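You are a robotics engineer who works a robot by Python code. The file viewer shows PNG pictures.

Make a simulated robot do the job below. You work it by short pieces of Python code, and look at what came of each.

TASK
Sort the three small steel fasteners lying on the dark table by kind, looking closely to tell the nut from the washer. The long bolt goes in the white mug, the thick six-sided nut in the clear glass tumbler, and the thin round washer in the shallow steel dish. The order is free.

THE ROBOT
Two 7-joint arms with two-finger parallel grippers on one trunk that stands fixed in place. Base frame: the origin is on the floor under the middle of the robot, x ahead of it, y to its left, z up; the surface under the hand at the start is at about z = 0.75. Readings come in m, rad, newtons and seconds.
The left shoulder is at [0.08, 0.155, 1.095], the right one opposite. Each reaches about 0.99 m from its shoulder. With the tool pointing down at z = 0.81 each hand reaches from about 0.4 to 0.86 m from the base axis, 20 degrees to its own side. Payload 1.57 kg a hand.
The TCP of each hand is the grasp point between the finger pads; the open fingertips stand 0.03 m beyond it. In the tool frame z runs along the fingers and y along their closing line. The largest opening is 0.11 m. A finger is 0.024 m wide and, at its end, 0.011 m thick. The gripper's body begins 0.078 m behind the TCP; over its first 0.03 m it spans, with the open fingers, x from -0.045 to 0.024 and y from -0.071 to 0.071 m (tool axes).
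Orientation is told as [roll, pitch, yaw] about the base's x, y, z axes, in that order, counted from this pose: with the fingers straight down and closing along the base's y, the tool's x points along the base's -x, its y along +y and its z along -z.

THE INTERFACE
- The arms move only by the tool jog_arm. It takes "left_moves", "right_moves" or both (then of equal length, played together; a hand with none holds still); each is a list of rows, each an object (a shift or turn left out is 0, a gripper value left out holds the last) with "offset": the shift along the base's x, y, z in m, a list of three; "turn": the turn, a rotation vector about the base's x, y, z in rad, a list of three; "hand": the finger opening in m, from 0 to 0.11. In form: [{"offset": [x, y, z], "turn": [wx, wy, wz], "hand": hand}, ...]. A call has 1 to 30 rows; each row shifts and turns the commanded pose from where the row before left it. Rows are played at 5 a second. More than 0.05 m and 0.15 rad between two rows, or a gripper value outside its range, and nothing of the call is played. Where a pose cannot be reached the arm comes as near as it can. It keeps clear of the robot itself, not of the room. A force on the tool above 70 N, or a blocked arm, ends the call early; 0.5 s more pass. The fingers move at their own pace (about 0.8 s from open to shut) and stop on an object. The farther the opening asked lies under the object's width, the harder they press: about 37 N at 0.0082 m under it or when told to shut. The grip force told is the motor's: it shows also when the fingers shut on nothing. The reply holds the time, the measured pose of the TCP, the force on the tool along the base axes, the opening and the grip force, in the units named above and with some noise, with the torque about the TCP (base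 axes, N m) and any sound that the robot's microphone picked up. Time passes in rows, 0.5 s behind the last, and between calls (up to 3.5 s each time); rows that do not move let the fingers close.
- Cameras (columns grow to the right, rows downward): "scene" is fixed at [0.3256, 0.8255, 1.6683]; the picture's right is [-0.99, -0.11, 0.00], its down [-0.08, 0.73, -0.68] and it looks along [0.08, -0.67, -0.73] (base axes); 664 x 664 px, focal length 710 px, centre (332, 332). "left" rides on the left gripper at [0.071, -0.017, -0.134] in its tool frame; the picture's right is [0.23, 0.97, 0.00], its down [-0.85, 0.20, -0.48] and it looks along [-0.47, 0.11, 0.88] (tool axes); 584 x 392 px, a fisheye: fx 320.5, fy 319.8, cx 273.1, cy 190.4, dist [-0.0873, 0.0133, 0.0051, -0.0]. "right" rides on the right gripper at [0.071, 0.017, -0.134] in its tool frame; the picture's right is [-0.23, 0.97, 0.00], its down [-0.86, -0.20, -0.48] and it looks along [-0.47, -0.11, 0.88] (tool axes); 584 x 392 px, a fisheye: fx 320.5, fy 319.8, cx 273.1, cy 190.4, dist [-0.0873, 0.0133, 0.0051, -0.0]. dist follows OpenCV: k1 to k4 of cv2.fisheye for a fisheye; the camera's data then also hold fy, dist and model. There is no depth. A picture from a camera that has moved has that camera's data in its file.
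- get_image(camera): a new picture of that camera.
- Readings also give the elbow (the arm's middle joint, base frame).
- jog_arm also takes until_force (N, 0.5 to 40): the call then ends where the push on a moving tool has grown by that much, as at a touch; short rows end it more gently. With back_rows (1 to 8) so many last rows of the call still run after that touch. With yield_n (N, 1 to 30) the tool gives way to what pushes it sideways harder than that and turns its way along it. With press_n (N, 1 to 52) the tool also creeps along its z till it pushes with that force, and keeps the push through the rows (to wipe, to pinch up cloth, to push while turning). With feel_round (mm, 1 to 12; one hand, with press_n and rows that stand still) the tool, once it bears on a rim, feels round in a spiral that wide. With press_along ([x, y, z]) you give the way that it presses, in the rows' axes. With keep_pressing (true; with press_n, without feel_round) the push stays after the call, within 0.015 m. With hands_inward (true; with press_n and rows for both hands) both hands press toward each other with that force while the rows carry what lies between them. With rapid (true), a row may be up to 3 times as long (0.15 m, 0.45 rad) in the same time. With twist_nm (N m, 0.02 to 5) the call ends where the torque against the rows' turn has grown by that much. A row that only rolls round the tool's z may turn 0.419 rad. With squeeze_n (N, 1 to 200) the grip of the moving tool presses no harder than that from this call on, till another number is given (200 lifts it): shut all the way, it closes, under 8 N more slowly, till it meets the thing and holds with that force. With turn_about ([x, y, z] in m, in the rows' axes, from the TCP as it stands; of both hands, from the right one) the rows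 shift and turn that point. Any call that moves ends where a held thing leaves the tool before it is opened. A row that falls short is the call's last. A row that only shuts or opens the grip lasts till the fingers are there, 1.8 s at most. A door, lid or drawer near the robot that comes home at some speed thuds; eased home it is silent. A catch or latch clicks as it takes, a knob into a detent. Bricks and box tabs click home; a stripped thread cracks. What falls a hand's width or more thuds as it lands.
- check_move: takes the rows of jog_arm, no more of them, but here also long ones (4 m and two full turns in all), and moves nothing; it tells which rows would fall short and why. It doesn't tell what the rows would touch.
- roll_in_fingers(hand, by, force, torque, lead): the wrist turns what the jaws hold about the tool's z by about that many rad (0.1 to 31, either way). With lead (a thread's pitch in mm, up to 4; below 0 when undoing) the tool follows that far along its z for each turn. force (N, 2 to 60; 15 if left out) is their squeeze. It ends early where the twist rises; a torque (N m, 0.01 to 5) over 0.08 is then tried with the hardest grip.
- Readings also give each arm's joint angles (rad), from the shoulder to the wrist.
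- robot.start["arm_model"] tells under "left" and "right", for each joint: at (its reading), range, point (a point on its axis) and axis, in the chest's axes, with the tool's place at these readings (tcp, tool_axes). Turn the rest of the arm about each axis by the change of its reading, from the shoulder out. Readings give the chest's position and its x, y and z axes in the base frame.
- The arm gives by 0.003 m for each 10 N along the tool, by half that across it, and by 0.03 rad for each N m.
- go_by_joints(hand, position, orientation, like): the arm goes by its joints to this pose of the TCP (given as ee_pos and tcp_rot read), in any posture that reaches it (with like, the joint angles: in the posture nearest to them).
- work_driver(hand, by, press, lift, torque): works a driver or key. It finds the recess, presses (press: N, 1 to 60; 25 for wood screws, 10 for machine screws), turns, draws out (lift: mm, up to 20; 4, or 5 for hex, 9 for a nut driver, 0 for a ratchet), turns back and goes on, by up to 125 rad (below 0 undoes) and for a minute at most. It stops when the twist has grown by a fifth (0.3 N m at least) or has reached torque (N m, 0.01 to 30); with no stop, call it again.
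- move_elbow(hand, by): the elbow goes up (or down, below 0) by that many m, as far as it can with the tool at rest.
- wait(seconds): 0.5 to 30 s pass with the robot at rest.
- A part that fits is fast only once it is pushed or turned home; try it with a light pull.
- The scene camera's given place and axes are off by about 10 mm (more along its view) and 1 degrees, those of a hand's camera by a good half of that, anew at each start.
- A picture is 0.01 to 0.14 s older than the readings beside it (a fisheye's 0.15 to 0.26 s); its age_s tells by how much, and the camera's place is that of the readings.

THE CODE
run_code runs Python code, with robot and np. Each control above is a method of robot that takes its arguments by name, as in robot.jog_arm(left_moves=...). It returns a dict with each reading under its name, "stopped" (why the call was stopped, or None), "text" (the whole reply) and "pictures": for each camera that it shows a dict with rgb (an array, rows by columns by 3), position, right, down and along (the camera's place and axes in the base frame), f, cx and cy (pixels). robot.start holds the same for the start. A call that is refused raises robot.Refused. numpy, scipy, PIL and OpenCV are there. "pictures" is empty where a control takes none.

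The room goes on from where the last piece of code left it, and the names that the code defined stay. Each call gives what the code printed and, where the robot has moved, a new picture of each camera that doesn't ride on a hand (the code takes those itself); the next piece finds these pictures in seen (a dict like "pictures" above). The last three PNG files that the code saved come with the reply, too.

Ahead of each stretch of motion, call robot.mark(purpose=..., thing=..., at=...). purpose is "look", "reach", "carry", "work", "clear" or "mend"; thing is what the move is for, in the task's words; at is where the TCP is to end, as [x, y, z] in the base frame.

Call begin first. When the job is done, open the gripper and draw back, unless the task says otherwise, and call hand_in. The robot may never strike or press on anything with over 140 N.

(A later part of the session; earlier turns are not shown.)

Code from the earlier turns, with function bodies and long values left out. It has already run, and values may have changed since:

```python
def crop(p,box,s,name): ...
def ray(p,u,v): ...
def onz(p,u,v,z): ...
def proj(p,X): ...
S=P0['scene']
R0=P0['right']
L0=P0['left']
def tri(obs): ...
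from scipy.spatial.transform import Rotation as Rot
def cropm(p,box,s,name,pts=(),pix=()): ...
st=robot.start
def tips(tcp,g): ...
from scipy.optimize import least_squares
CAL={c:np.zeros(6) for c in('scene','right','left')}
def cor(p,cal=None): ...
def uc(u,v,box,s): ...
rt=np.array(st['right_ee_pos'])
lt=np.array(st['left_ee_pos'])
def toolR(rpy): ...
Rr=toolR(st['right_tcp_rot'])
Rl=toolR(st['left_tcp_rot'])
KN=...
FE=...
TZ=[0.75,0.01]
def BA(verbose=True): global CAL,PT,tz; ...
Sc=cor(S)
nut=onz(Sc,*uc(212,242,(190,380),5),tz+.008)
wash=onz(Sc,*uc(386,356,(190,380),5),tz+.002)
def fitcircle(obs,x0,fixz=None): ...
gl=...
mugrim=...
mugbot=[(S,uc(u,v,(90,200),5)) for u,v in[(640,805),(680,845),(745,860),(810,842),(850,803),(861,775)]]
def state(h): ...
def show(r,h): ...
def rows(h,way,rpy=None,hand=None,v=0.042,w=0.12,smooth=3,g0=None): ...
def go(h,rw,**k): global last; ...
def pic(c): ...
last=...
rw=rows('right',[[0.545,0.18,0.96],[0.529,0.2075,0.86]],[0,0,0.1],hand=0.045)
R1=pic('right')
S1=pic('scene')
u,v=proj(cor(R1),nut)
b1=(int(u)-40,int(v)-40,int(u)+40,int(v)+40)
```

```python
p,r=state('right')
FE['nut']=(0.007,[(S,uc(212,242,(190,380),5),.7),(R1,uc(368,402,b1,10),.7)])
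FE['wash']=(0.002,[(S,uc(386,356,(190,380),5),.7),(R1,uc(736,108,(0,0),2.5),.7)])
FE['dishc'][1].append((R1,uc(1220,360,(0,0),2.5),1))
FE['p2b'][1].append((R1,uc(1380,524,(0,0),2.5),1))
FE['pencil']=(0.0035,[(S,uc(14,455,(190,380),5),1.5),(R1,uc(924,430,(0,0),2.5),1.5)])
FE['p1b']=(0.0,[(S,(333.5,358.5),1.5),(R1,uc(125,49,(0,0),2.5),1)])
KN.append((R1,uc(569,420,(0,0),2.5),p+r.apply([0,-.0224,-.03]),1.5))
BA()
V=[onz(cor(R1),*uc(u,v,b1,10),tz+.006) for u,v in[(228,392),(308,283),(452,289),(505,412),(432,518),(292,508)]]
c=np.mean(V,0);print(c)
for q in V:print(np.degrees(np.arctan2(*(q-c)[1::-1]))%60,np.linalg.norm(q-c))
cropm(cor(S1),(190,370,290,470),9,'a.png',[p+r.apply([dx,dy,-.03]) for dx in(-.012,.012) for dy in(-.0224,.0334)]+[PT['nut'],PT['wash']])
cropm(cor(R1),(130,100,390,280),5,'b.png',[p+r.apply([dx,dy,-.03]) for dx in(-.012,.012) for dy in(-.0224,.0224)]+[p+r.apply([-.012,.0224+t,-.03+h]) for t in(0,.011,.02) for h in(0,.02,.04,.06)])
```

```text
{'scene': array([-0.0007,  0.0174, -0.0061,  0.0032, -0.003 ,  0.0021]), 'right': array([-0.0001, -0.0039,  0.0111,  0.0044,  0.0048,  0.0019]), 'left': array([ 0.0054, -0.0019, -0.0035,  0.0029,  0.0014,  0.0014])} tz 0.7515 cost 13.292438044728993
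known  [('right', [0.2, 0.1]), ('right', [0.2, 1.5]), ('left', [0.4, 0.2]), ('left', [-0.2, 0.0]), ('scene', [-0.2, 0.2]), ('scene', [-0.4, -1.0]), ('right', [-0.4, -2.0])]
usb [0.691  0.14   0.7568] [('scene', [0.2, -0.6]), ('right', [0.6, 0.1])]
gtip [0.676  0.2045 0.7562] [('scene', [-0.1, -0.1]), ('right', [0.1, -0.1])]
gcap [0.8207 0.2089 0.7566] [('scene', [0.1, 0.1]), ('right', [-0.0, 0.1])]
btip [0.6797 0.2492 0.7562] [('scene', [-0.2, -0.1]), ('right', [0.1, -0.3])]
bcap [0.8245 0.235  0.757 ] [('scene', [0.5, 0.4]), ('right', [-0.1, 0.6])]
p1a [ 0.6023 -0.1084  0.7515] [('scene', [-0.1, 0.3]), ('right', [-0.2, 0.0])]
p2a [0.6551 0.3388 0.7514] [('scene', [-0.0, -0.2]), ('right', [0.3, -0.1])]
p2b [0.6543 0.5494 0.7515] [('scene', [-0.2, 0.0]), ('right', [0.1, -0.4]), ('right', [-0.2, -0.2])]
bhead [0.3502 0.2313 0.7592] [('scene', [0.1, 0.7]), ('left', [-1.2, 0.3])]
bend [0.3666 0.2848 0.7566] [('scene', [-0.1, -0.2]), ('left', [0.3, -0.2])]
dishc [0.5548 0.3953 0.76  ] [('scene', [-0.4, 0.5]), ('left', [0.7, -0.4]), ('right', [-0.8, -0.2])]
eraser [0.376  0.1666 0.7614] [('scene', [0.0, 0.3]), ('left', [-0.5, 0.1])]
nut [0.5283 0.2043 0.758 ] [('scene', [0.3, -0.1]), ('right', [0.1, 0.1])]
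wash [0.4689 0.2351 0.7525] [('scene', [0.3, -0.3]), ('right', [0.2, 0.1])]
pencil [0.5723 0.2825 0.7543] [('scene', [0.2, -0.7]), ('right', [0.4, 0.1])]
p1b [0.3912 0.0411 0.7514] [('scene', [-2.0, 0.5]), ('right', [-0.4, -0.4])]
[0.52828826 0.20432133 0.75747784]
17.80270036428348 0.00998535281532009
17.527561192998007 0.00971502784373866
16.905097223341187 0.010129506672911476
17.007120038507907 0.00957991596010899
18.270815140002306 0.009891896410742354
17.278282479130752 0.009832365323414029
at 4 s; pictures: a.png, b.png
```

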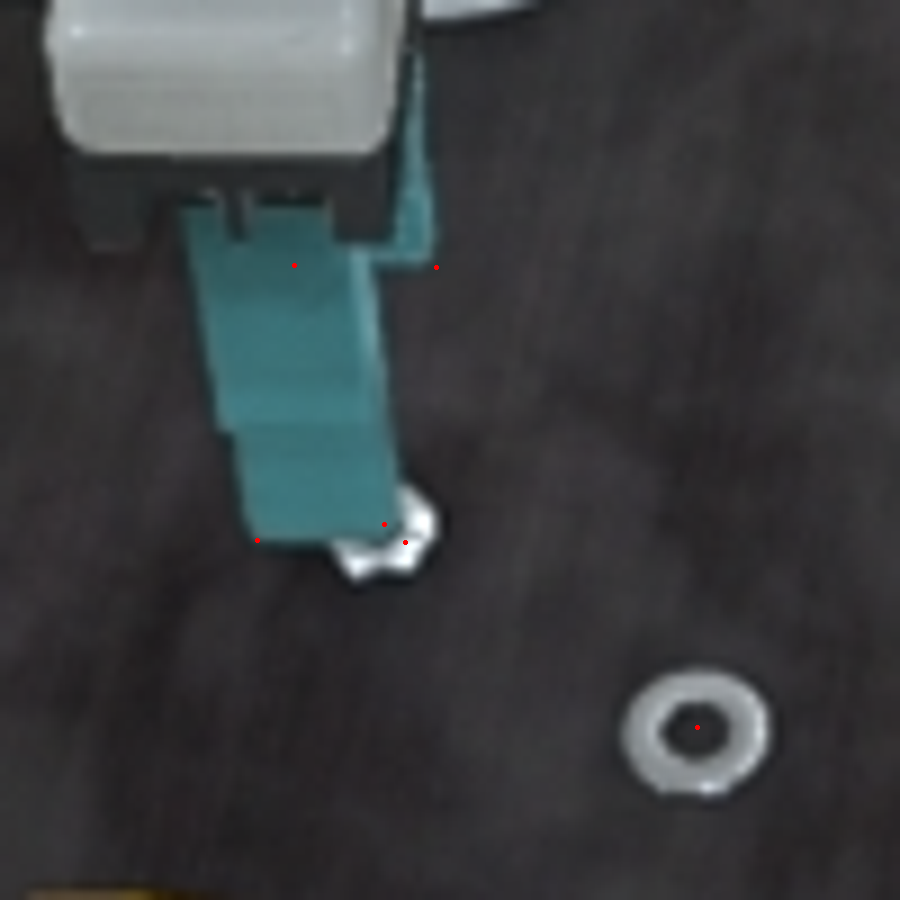

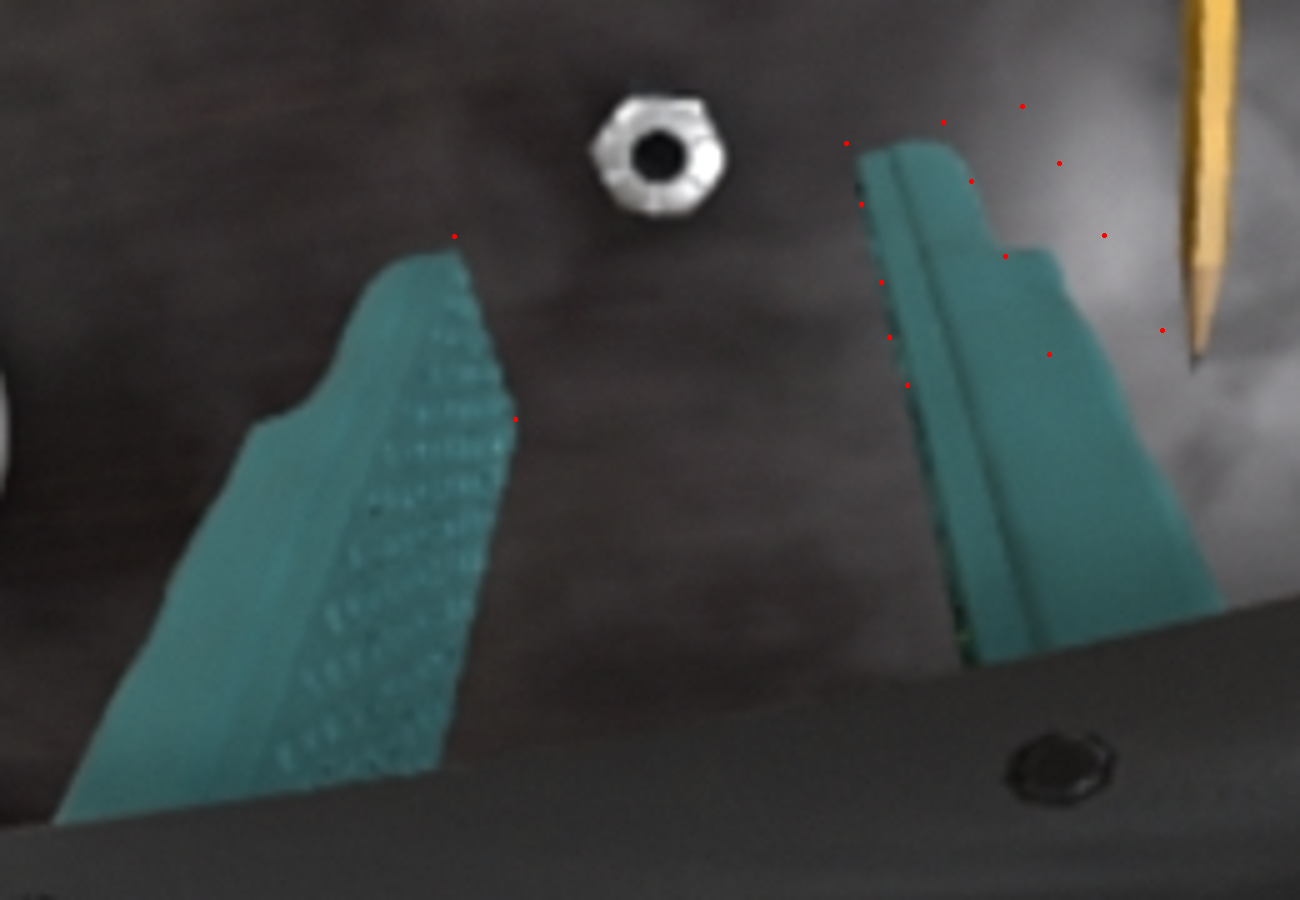

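```python
robot.mark(purpose='reach',thing='thick six-sided nut',at=[0.5283,0.2043,0.7825])
go('right',rows('right',[[0.5283,0.2043,0.81],[0.5283,0.2043,0.7825]],[0,0,0.305],v=0.015),until_force=5)
R2=pic('right')
cropm(cor(R2),(130,100,390,280),5,'b.png',[PT['nut']])
```

```text
stopped: None {'ee_pos': [0.5261, 0.2059, 0.7827], 'tcp_rot': [-0.004, -0.005, 0.302], 'force': [0.6, 0.3, 0.3], 'torque': [0.0, 0.01, 0.02], 'finger_gap': 0.0448, 'gripper_force': 0.0}
   clock: 6.5
   right joints allow a turn about the tool's z of: [3.316, -4.189]
at 6 s; pictures: scene, b.png
```

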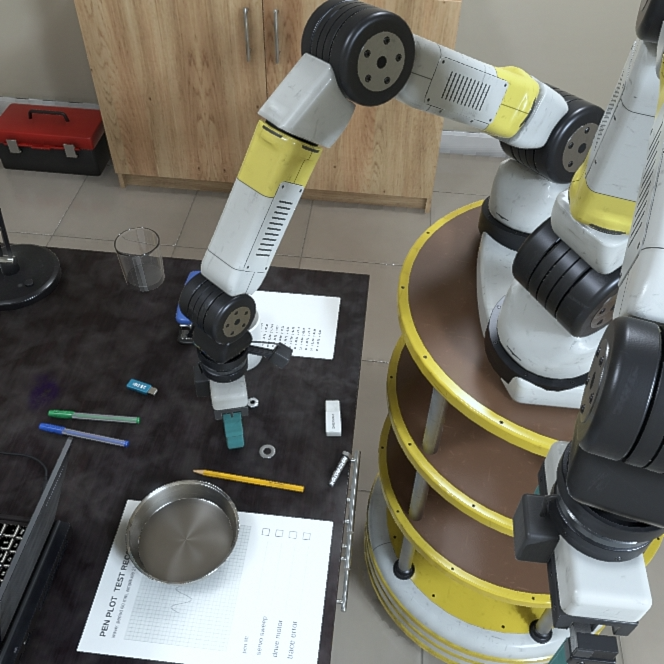

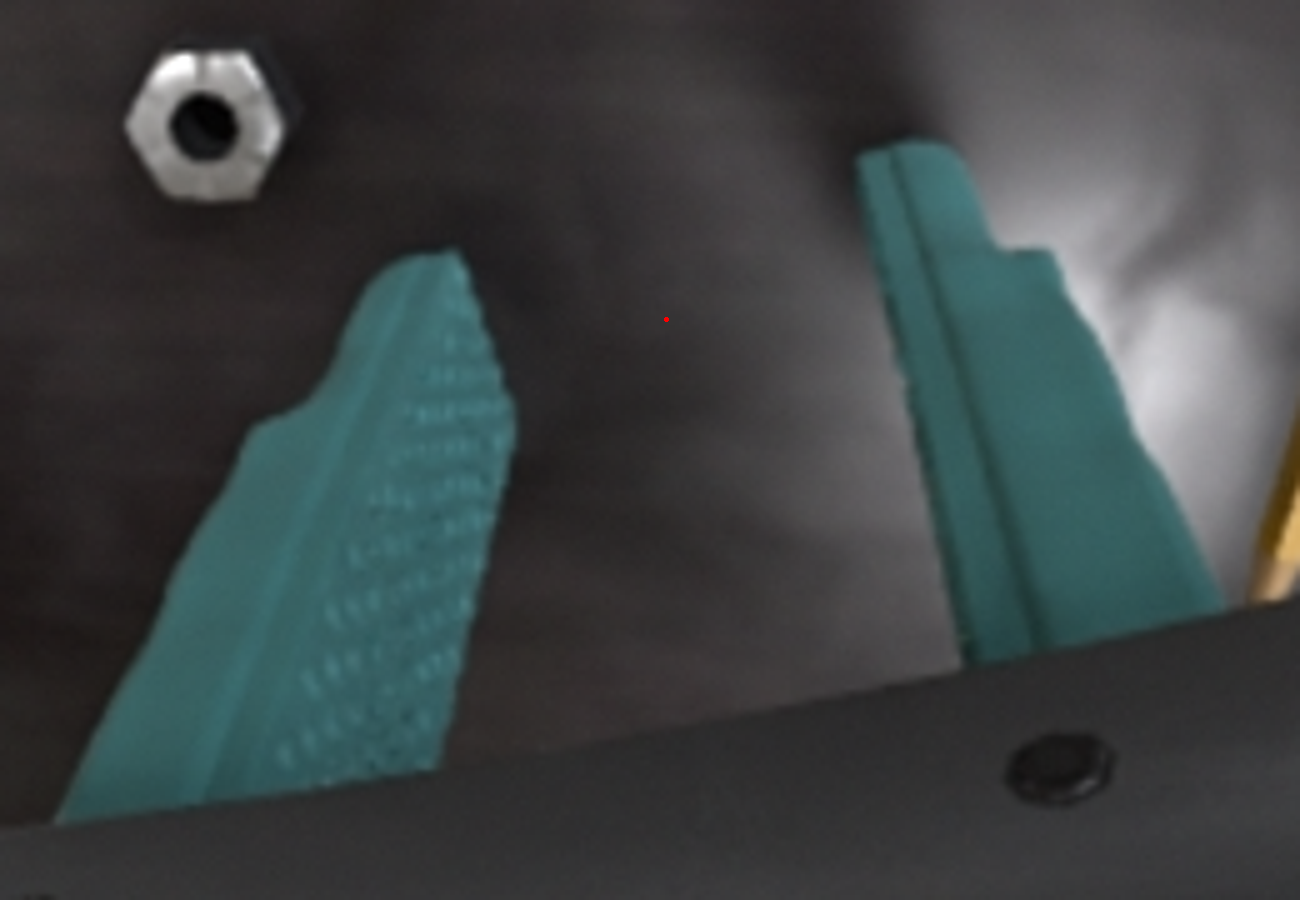

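```python
R3=pic('right');S3=pic('scene')
b=(130,100)
V=[onz(cor(R2),*uc(u,v,b,5),tz+.0065) for u,v in[(125,125),(165,52),(248,51),(287,125),(250,199),(168,199)]]
c=np.mean(V,0);print(c)
for q in V:print(np.degrees(np.arctan2(*(q-c)[1::-1]))%60,np.linalg.norm(q-c))
nut=c
cropm(cor(R3),(0,0,584,392),2.5,'a.png',[nut,PT['wash'],PT['pencil'],PT['p1b']])
cropm(cor(S3),(190,350,390,530),5,'b.png',[nut,PT['wash'],PT['bhead'],PT['bend']])
mugrim2=mugrim+[(R1,uc(u,v,(0,0),2.5)) for u,v in[(15,520),(62,472),(130,502),(190,572),(222,655),(165,708),(90,672),(30,590)]]
mug=fitcircle(mugrim2,[.55,.05,.84,.04]);print(mug)
glass=fitcircle(gl,[.76,-.1,.84,.04]);print(glass)
```

```text
[0.50755679 0.15316674 0.75797784]
29.667358810965695 0.009715089561719327
28.009739775430432 0.009552543663826213
28.922420463541584 0.009906057154735607
30.980525992178315 0.009329495887882821
29.37522503057968 0.009729929606626005
29.918468208763677 0.010002167351785964
(array([0.546 , 0.0548, 0.8459, 0.0394]), np.float64(0.0006))
(array([ 0.7575, -0.1134,  0.8431,  0.0387]), np.float64(0.002))
at 6 s; pictures: a.png, b.png
```

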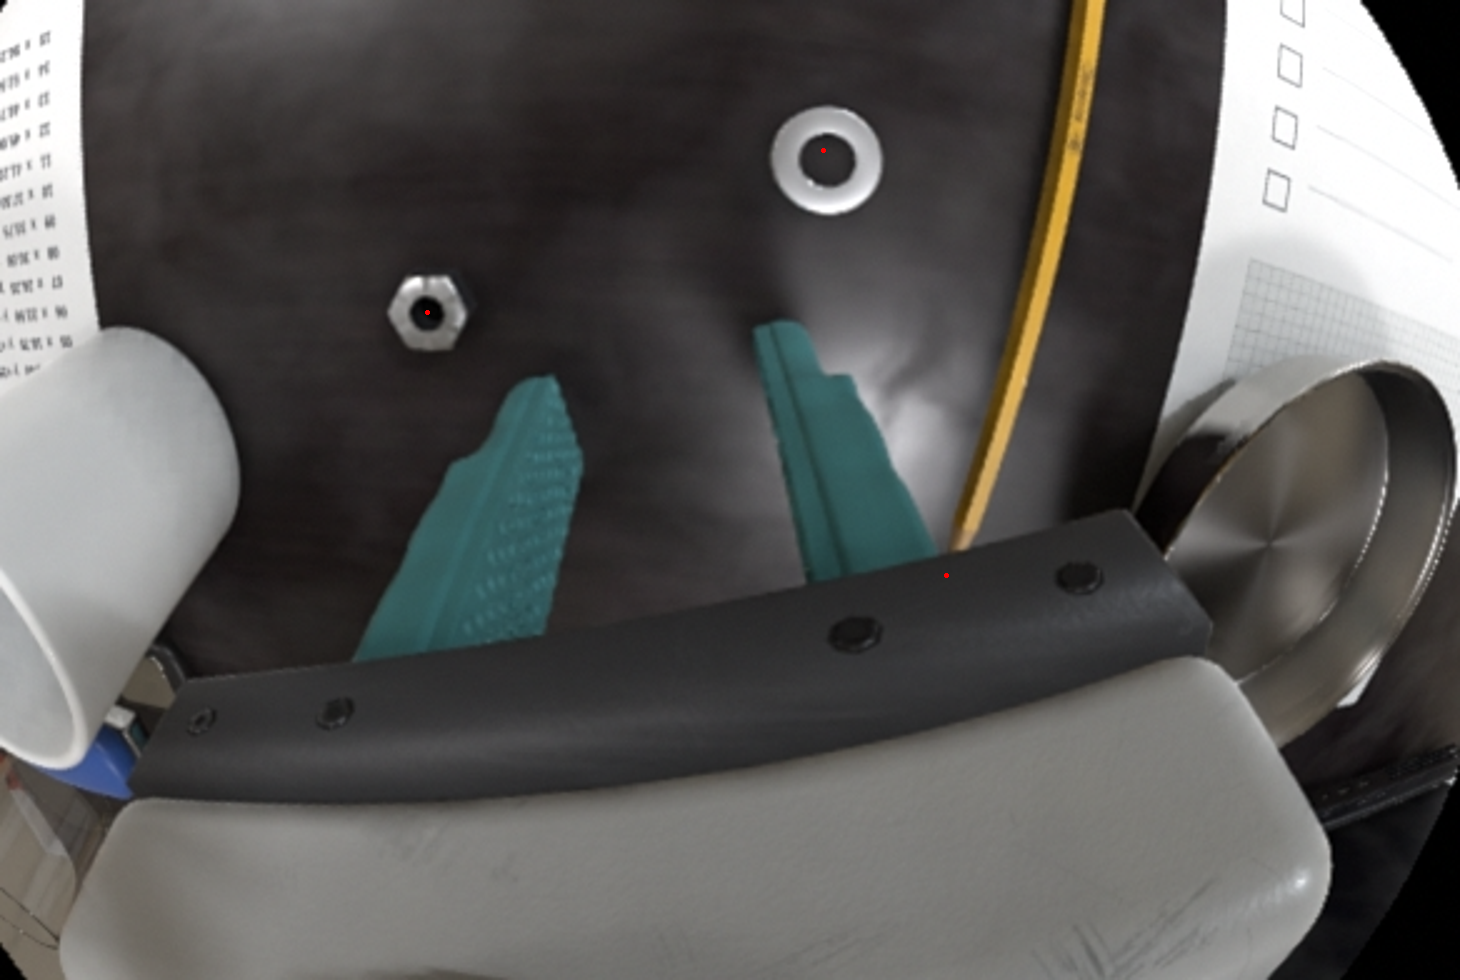

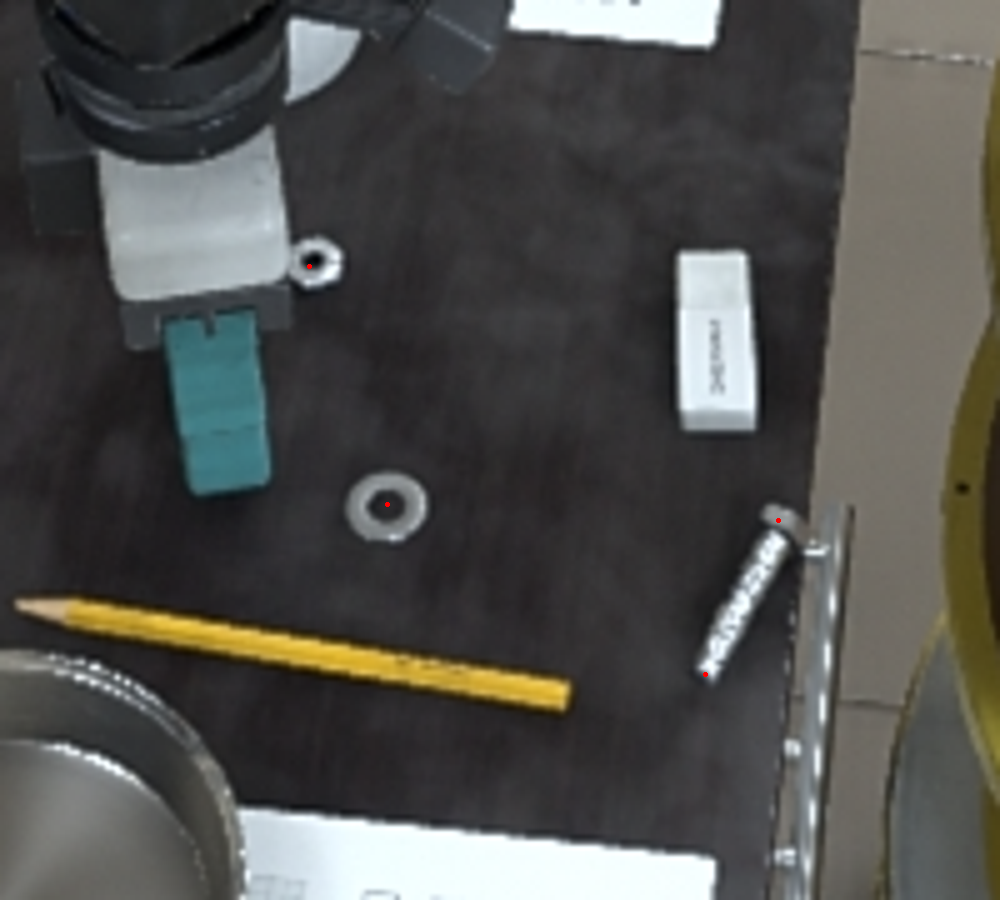

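```python
robot.mark(purpose='mend',thing='thick six-sided nut',at=[0.507,0.1527,0.7825])
rw=rows('right',[[0.5261,0.2059,0.812],[0.507,0.1527,0.815],[0.507,0.1527,0.795]],[0,0,0.515],v=0.022)
go('right',rw)
R4=pic('right')
cropm(cor(R4),(0,0,584,392),2.5,'a.png',[nut,PT['wash']])
```

```text
stopped: None {'ee_pos': [0.5085, 0.1504, 0.7948], 'tcp_rot': [0.005, -0.001, 0.517], 'force': [-0.4, 1.0, -0.1], 'torque': [0.0, 0.0, 0.0], 'finger_gap': 0.0448, 'gripper_force': 0.1}
   clock: 8.2
   right joints allow a turn about the tool's z of: [3.665, -4.014]
at 8 s; pictures: scene, a.png
```

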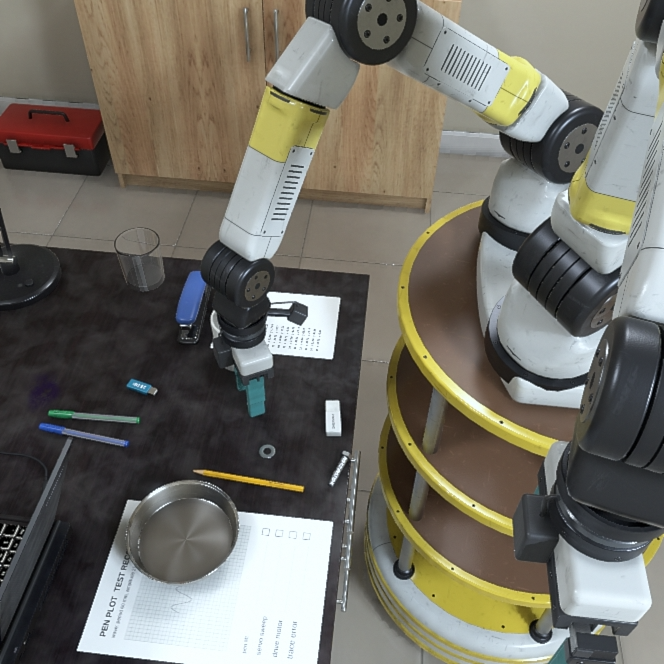

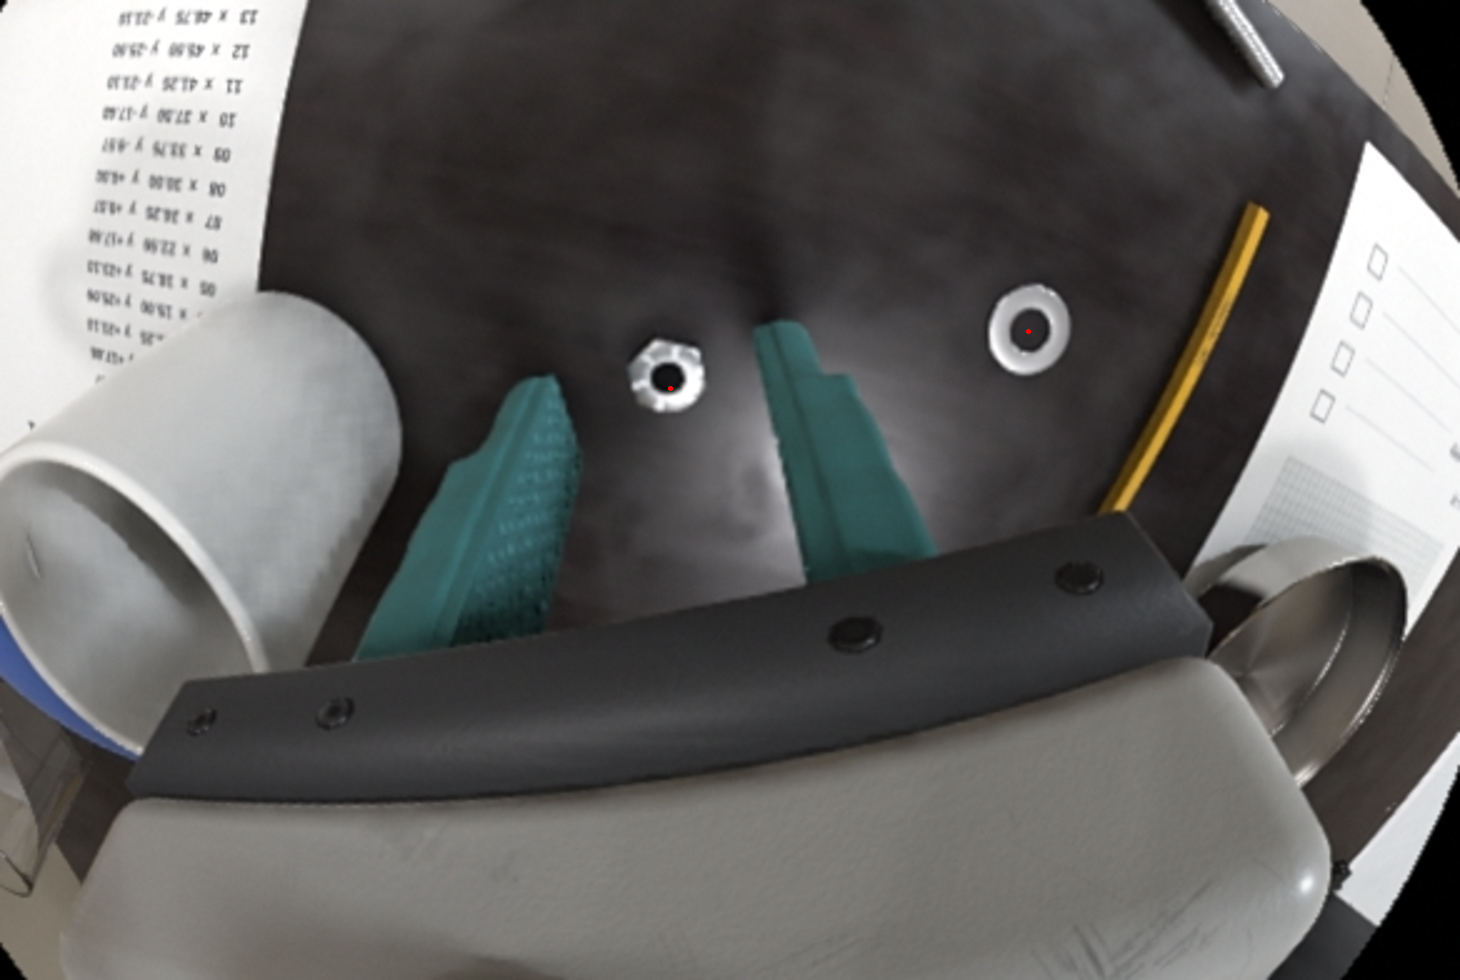

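```python
nut=onz(cor(R4),*uc(667,377,(0,0),2.5),tz+.0065);print(nut)
robot.mark(purpose='reach',thing='thick six-sided nut',at=[nut[0],nut[1],0.7825])
rw=rows('right',[[nut[0],nut[1],0.7825]],None,v=0.012)
go('right',rw+[{'hand':0.0}],squeeze_n=20)
R5=pic('right')
cropm(cor(R5),(130,100,390,280),5,'b.png',[nut])
```

```text
[0.50508489 0.15160696 0.75797784]
stopped: None {'ee_pos': [0.5049, 0.1522, 0.7823], 'tcp_rot': [0.008, 0.005, 0.517], 'force': [-0.8, 0.2, -0.9], 'torque': [-0.02, 0.01, 0.0], 'finger_gap': 0.015, 'gripper_force': 18.3}
   clock: 11.0
   right joints allow a turn about the tool's z of: [3.665, -4.014]
at 11 s; pictures: scene, b.png
```

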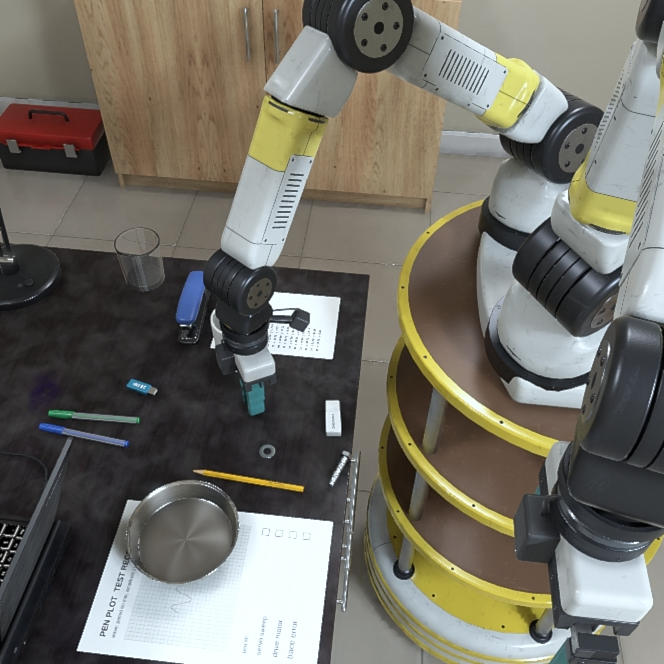

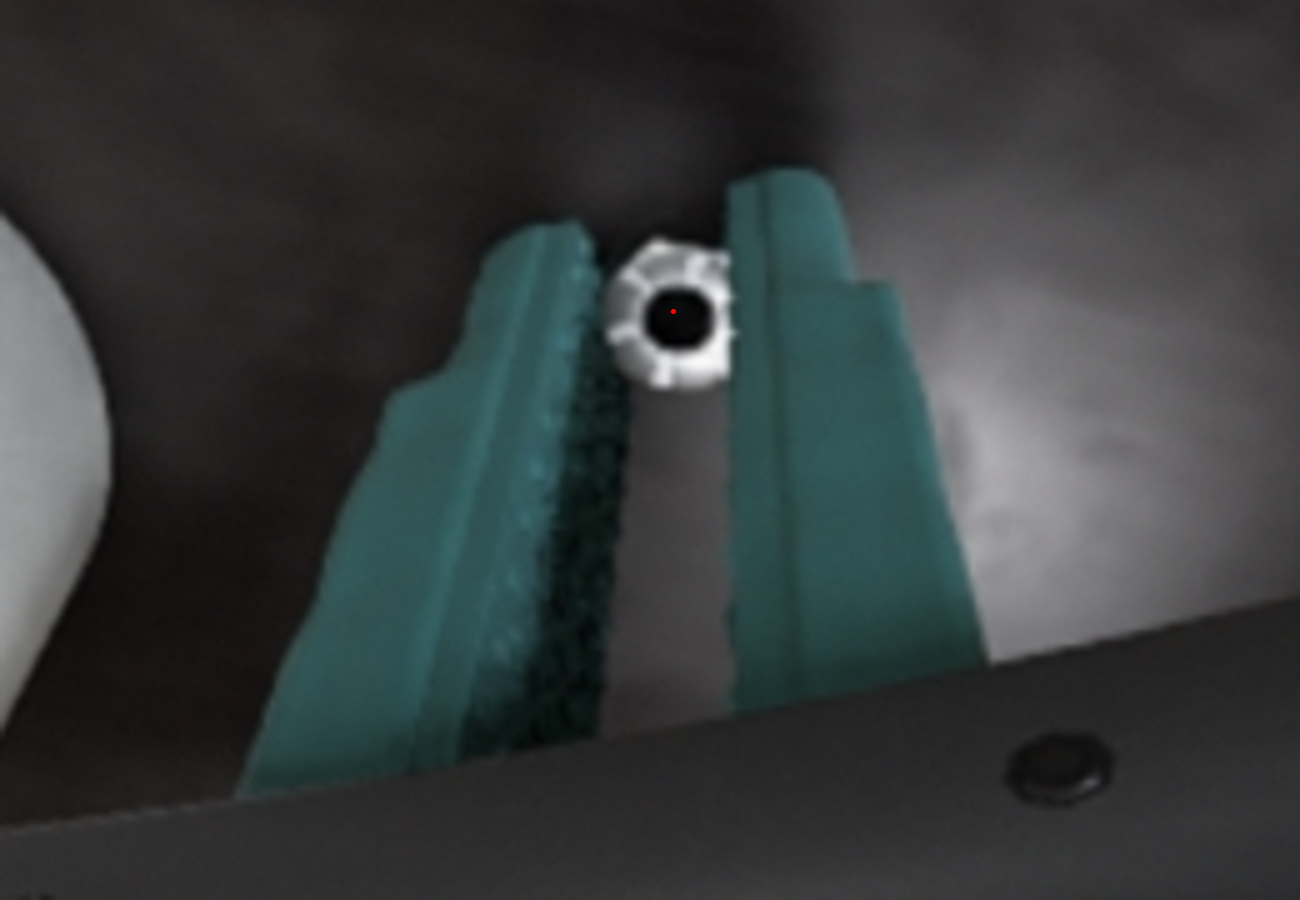

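```python
G=glass[0]
p,_=state('right')
rw=rows('right',[[p[0],p[1],0.935],[G[0],G[1],0.945],[G[0],G[1],0.895]],[0,0,0.515])
print(len(rw),robot.check_move(right_moves=rw+[{'offset':[0,0,-0.09]}])['text'])
print((p+np.cumsum([q['offset'] for q in rw],0)).round(3))
```

```text
14 every row is in reach
[[ 0.505  0.152  0.799]
 [ 0.505  0.152  0.831]
 [ 0.508  0.149  0.872]
 [ 0.523  0.133  0.905]
 [ 0.548  0.107  0.924]
 [ 0.575  0.078  0.933]
 [ 0.603  0.049  0.938]
 [ 0.631  0.019  0.94 ]
 [ 0.659 -0.01   0.941]
 [ 0.687 -0.04   0.941]
 [ 0.716 -0.069  0.939]
 [ 0.743 -0.098  0.933]
 [ 0.758 -0.113  0.911]
 [ 0.758 -0.113  0.895]]
at 11 s; pictures: scene
```

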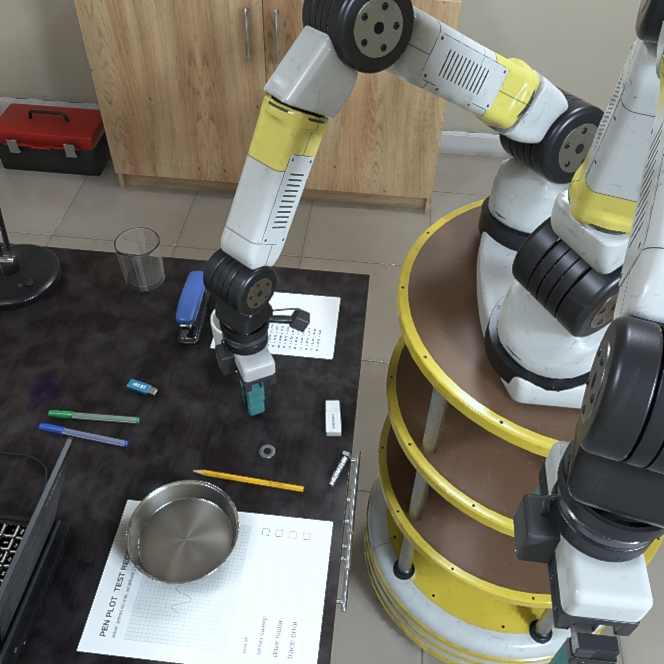

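```python
robot.mark(purpose='carry',thing='thick six-sided nut',at=[float(G[0]),float(G[1]),0.80])
go('right',rw)
R6=pic('right');S6=pic('scene')
def circ(c,n=24): return [[c[0]+c[3]*np.cos(a),c[1]+c[3]*np.sin(a),c[2]] for a in np.linspace(0,2*np.pi,n,endpoint=False)]
cropm(cor(R6),(130,30,410,280),4,'a.png',circ(G))
cropm(cor(S6),(90,180,200,310),8,'b.png',circ(G))
```

```text
stopped: None {'ee_pos': [0.7564, -0.1131, 0.8948], 'tcp_rot': [-0.003, -0.003, 0.518], 'force': [1.1, -0.9, 0.2], 'torque': [0.03, -0.04, 0.01], 'finger_gap': 0.015, 'gripper_force': 18.4}
   clock: 14.3
   right joints allow a turn about the tool's z of: [3.84, -2.967]
at 14 s; pictures: scene, a.png, b.png
```

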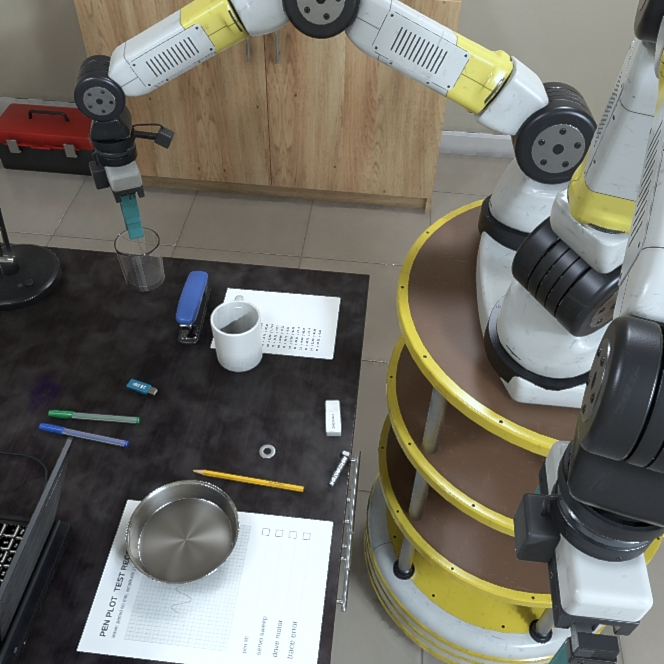

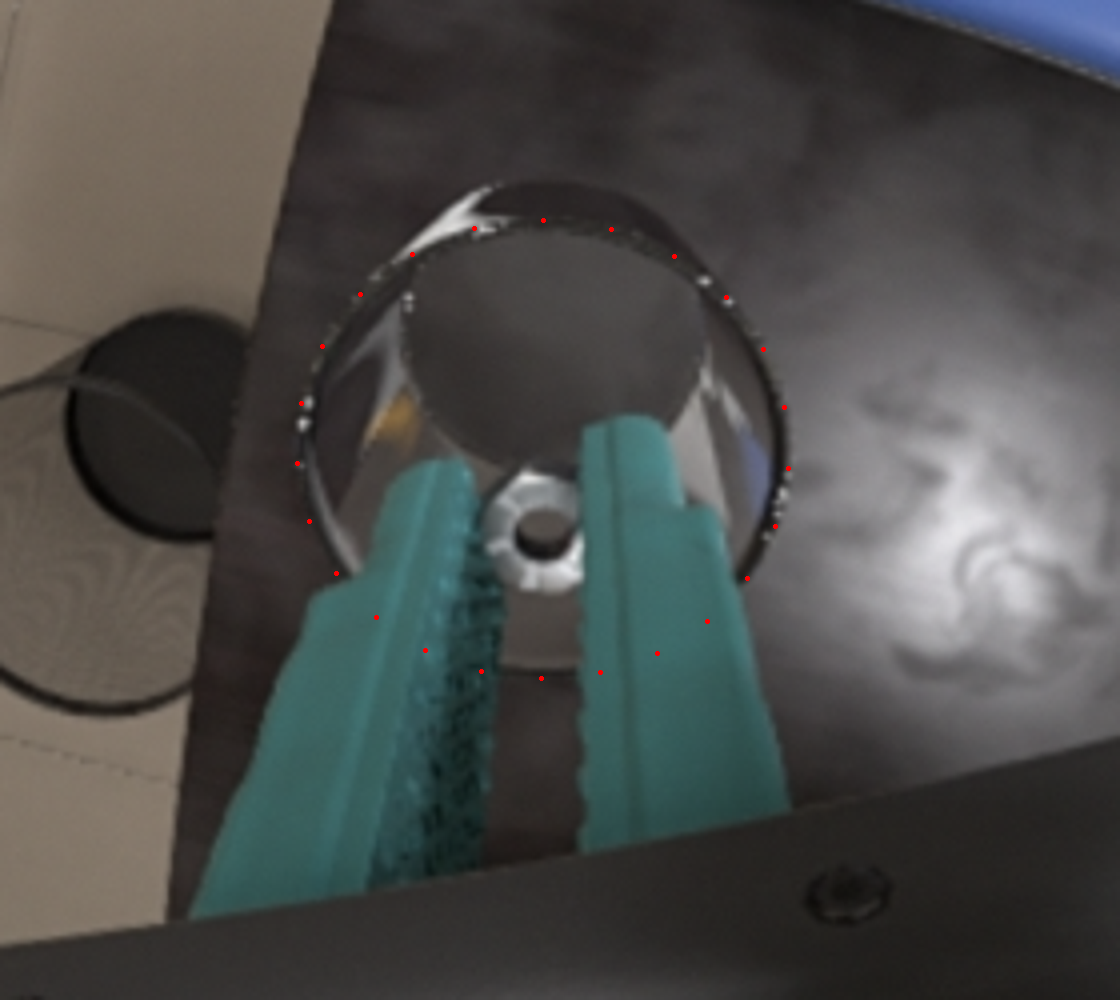

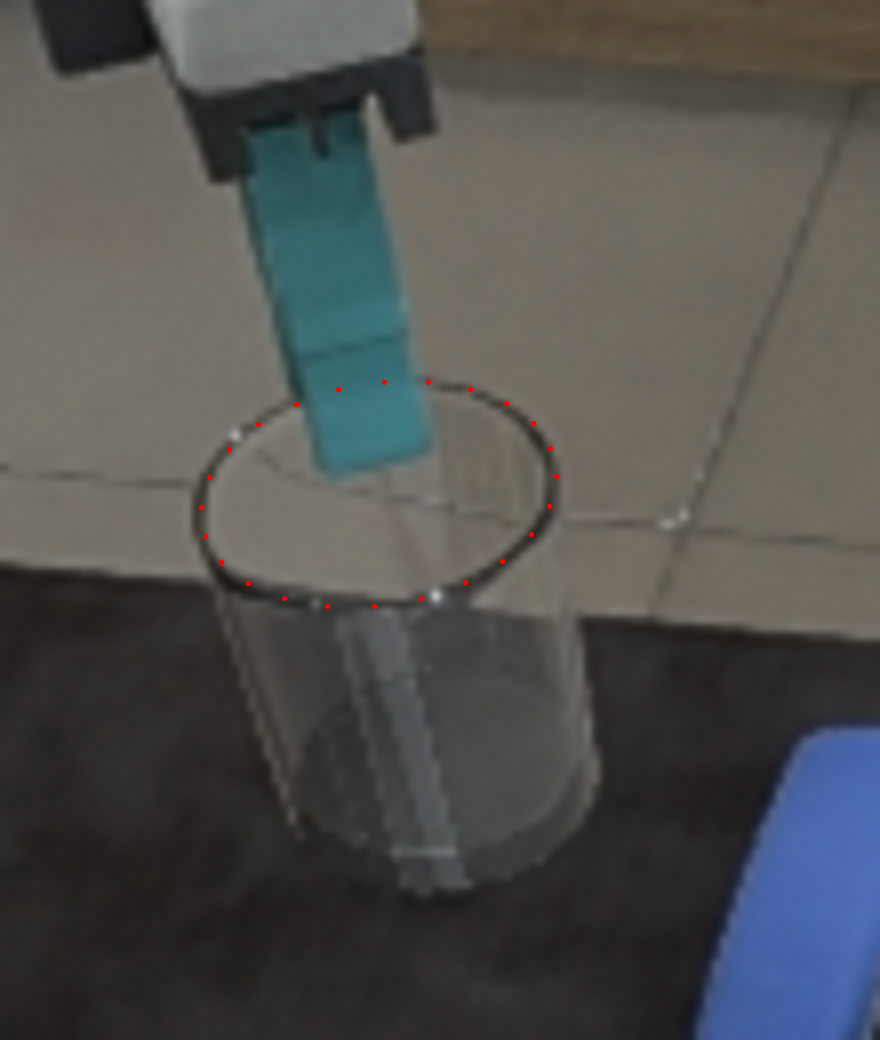

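```python
robot.mark(purpose='carry',thing='thick six-sided nut',at=[0.7567,-0.1132,0.80])
go('right',rows('right',[[0.7567,-0.1132,0.80]],None,v=0.02))
R7=pic('right');S7=pic('scene')
cropm(cor(R7),(80,30,460,300),3,'a.png',circ(G))
cropm(cor(S7),(90,180,200,310),8,'b.png',circ(G))
```

```text
stopped: None {'ee_pos': [0.757, -0.1132, 0.8001], 'tcp_rot': [-0.003, -0.001, 0.518], 'force': [0.5, 0.5, 0.2], 'torque': [-0.01, 0.01, 0.0], 'finger_gap': 0.015, 'gripper_force': 18.3}
   clock: 16.0
   right joints allow a turn about the tool's z of: [3.84, -2.967]
at 16 s; pictures: scene, a.png, b.png
```

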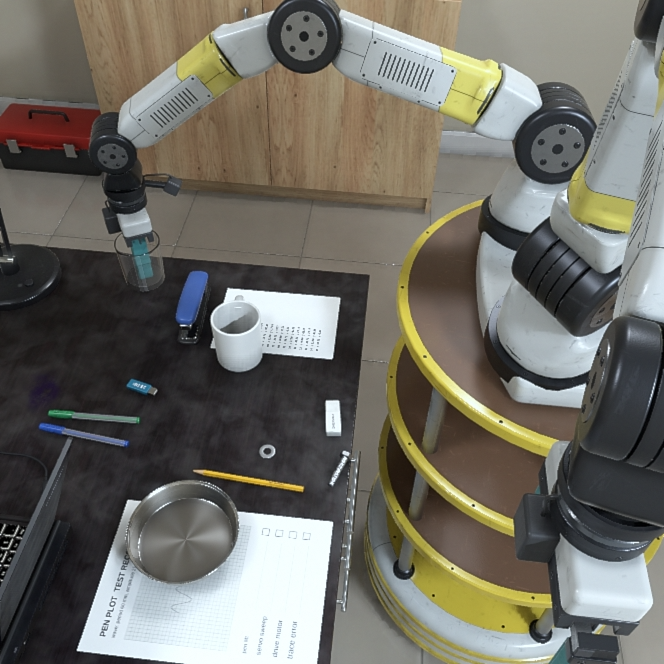

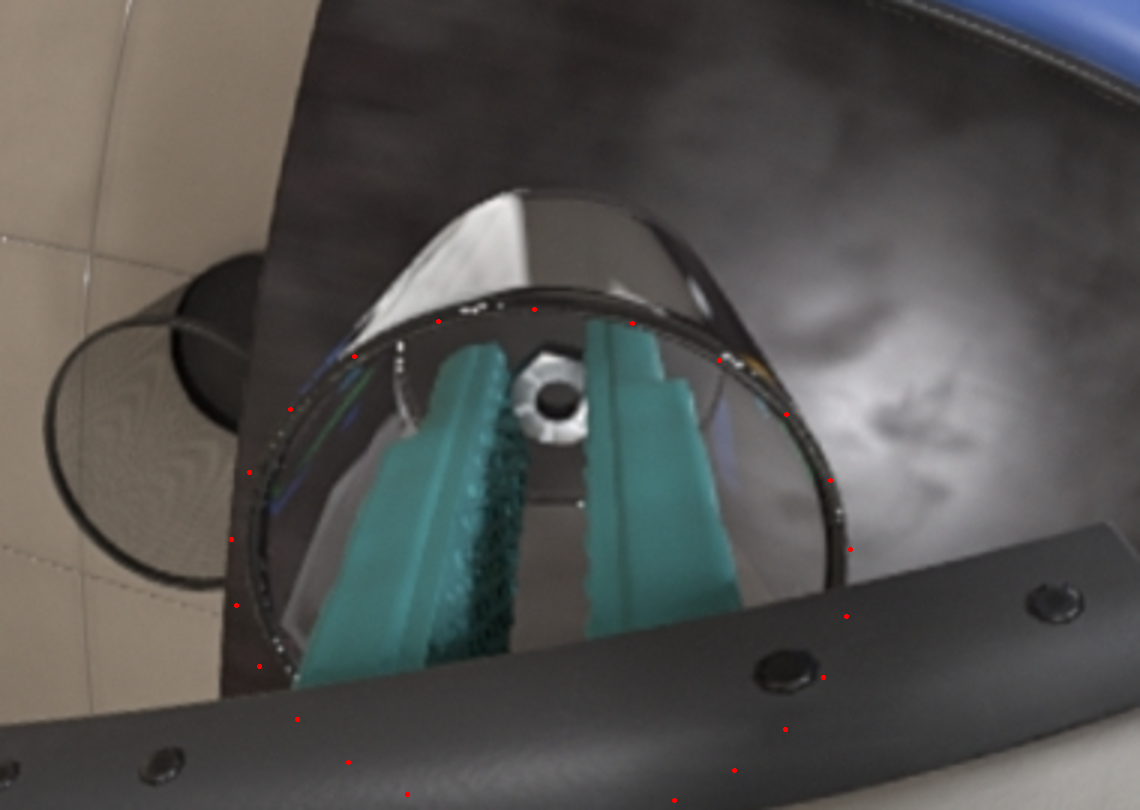

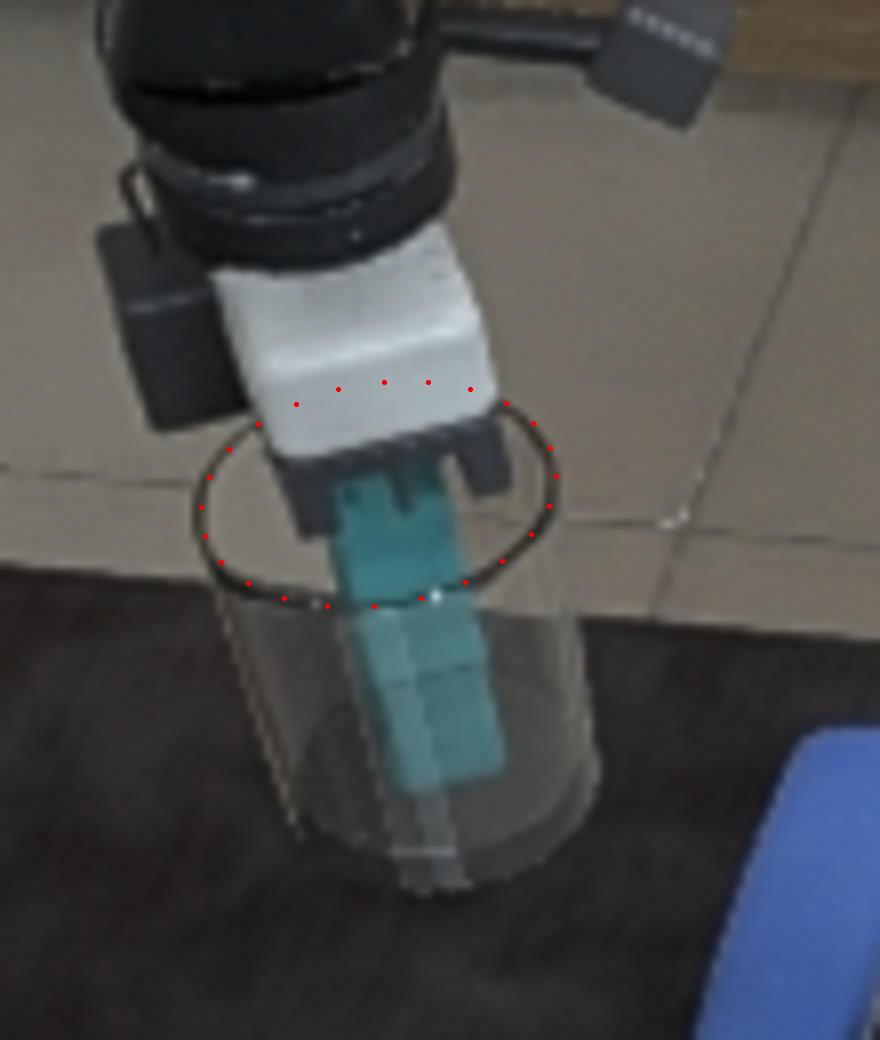

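```python
robot.mark(purpose='clear',thing='thick six-sided nut',at=[0.73,-0.15,0.99])
go('right',[{'hand':0.023}])
R8=pic('right')
print(last['right_finger_gap'])
if last['right_finger_gap']>0.02:
    p,_=state('right')
    rw=rows('right',[[p[0],p[1],0.95],[0.73,-0.15,0.99]],None,v=0.035)
    zz=p[2]+np.cumsum([q['offset'][2] for q in rw])
    for q,z in zip(rw,zz):
        if z>0.95:q['hand']=0.08
    print((p+np.cumsum([q['offset'] for q in rw],0)).round(4))
    # keep strictly vertical while inside the glass
    P=p+np.cumsum([q['offset'] for q in rw],0)
    for i in range(len(P)):
        if P[i,2]<0.91:P[i,:2]=p[:2]
    D=np.diff(np.vstack([p,P]),axis=0)
    for q,d in zip(rw,D):q['offset']=d.tolist()
    go('right',rw)
R9=pic('right');S9=pic('scene')
cropm(cor(R9),(130,0,450,260),3,'a.png')
cropm(cor(S9),(90,200,200,310),7,'b.png',circ(G))
cropm(cor(S9),(240,420,370,510),9,'c.png',[PT['wash'],PT['bhead'],PT['bend']])
```

```text
stopped: None {'ee_pos': [0.7571, -0.1135, 0.8021], 'tcp_rot': [-0.003, 0.001, 0.515], 'force': [0.2, -1.0, 0.5], 'torque': [0.0, -0.01, -0.01], 'finger_gap': 0.0226, 'gripper_force': 0.0}
   clock: 16.8
   right joints allow a turn about the tool's z of: [3.84, -2.967]
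0.0226
[[ 0.7571 -0.1135  0.8148]
 [ 0.7571 -0.1135  0.8402]
 [ 0.757  -0.1136  0.8719]
 [ 0.7563 -0.1146  0.9036]
 [ 0.7539 -0.1178  0.935 ]
 [ 0.7464 -0.1279  0.9638]
 [ 0.7357 -0.1424  0.9816]
 [ 0.73   -0.15    0.99  ]]
stopped: None {'ee_pos': [0.7286, -0.1488, 0.9898], 'tcp_rot': [-0.007, -0.003, 0.513], 'force': [0.1, -0.5, -0.7], 'torque': [0.0, -0.01, 0.01], 'finger_gap': 0.0793, 'gripper_force': 0.2}
   clock: 18.9
   right joints allow a turn about the tool's z of: [4.014, -2.967]
at 19 s; pictures: scene, a.png, b.png, c.png
```

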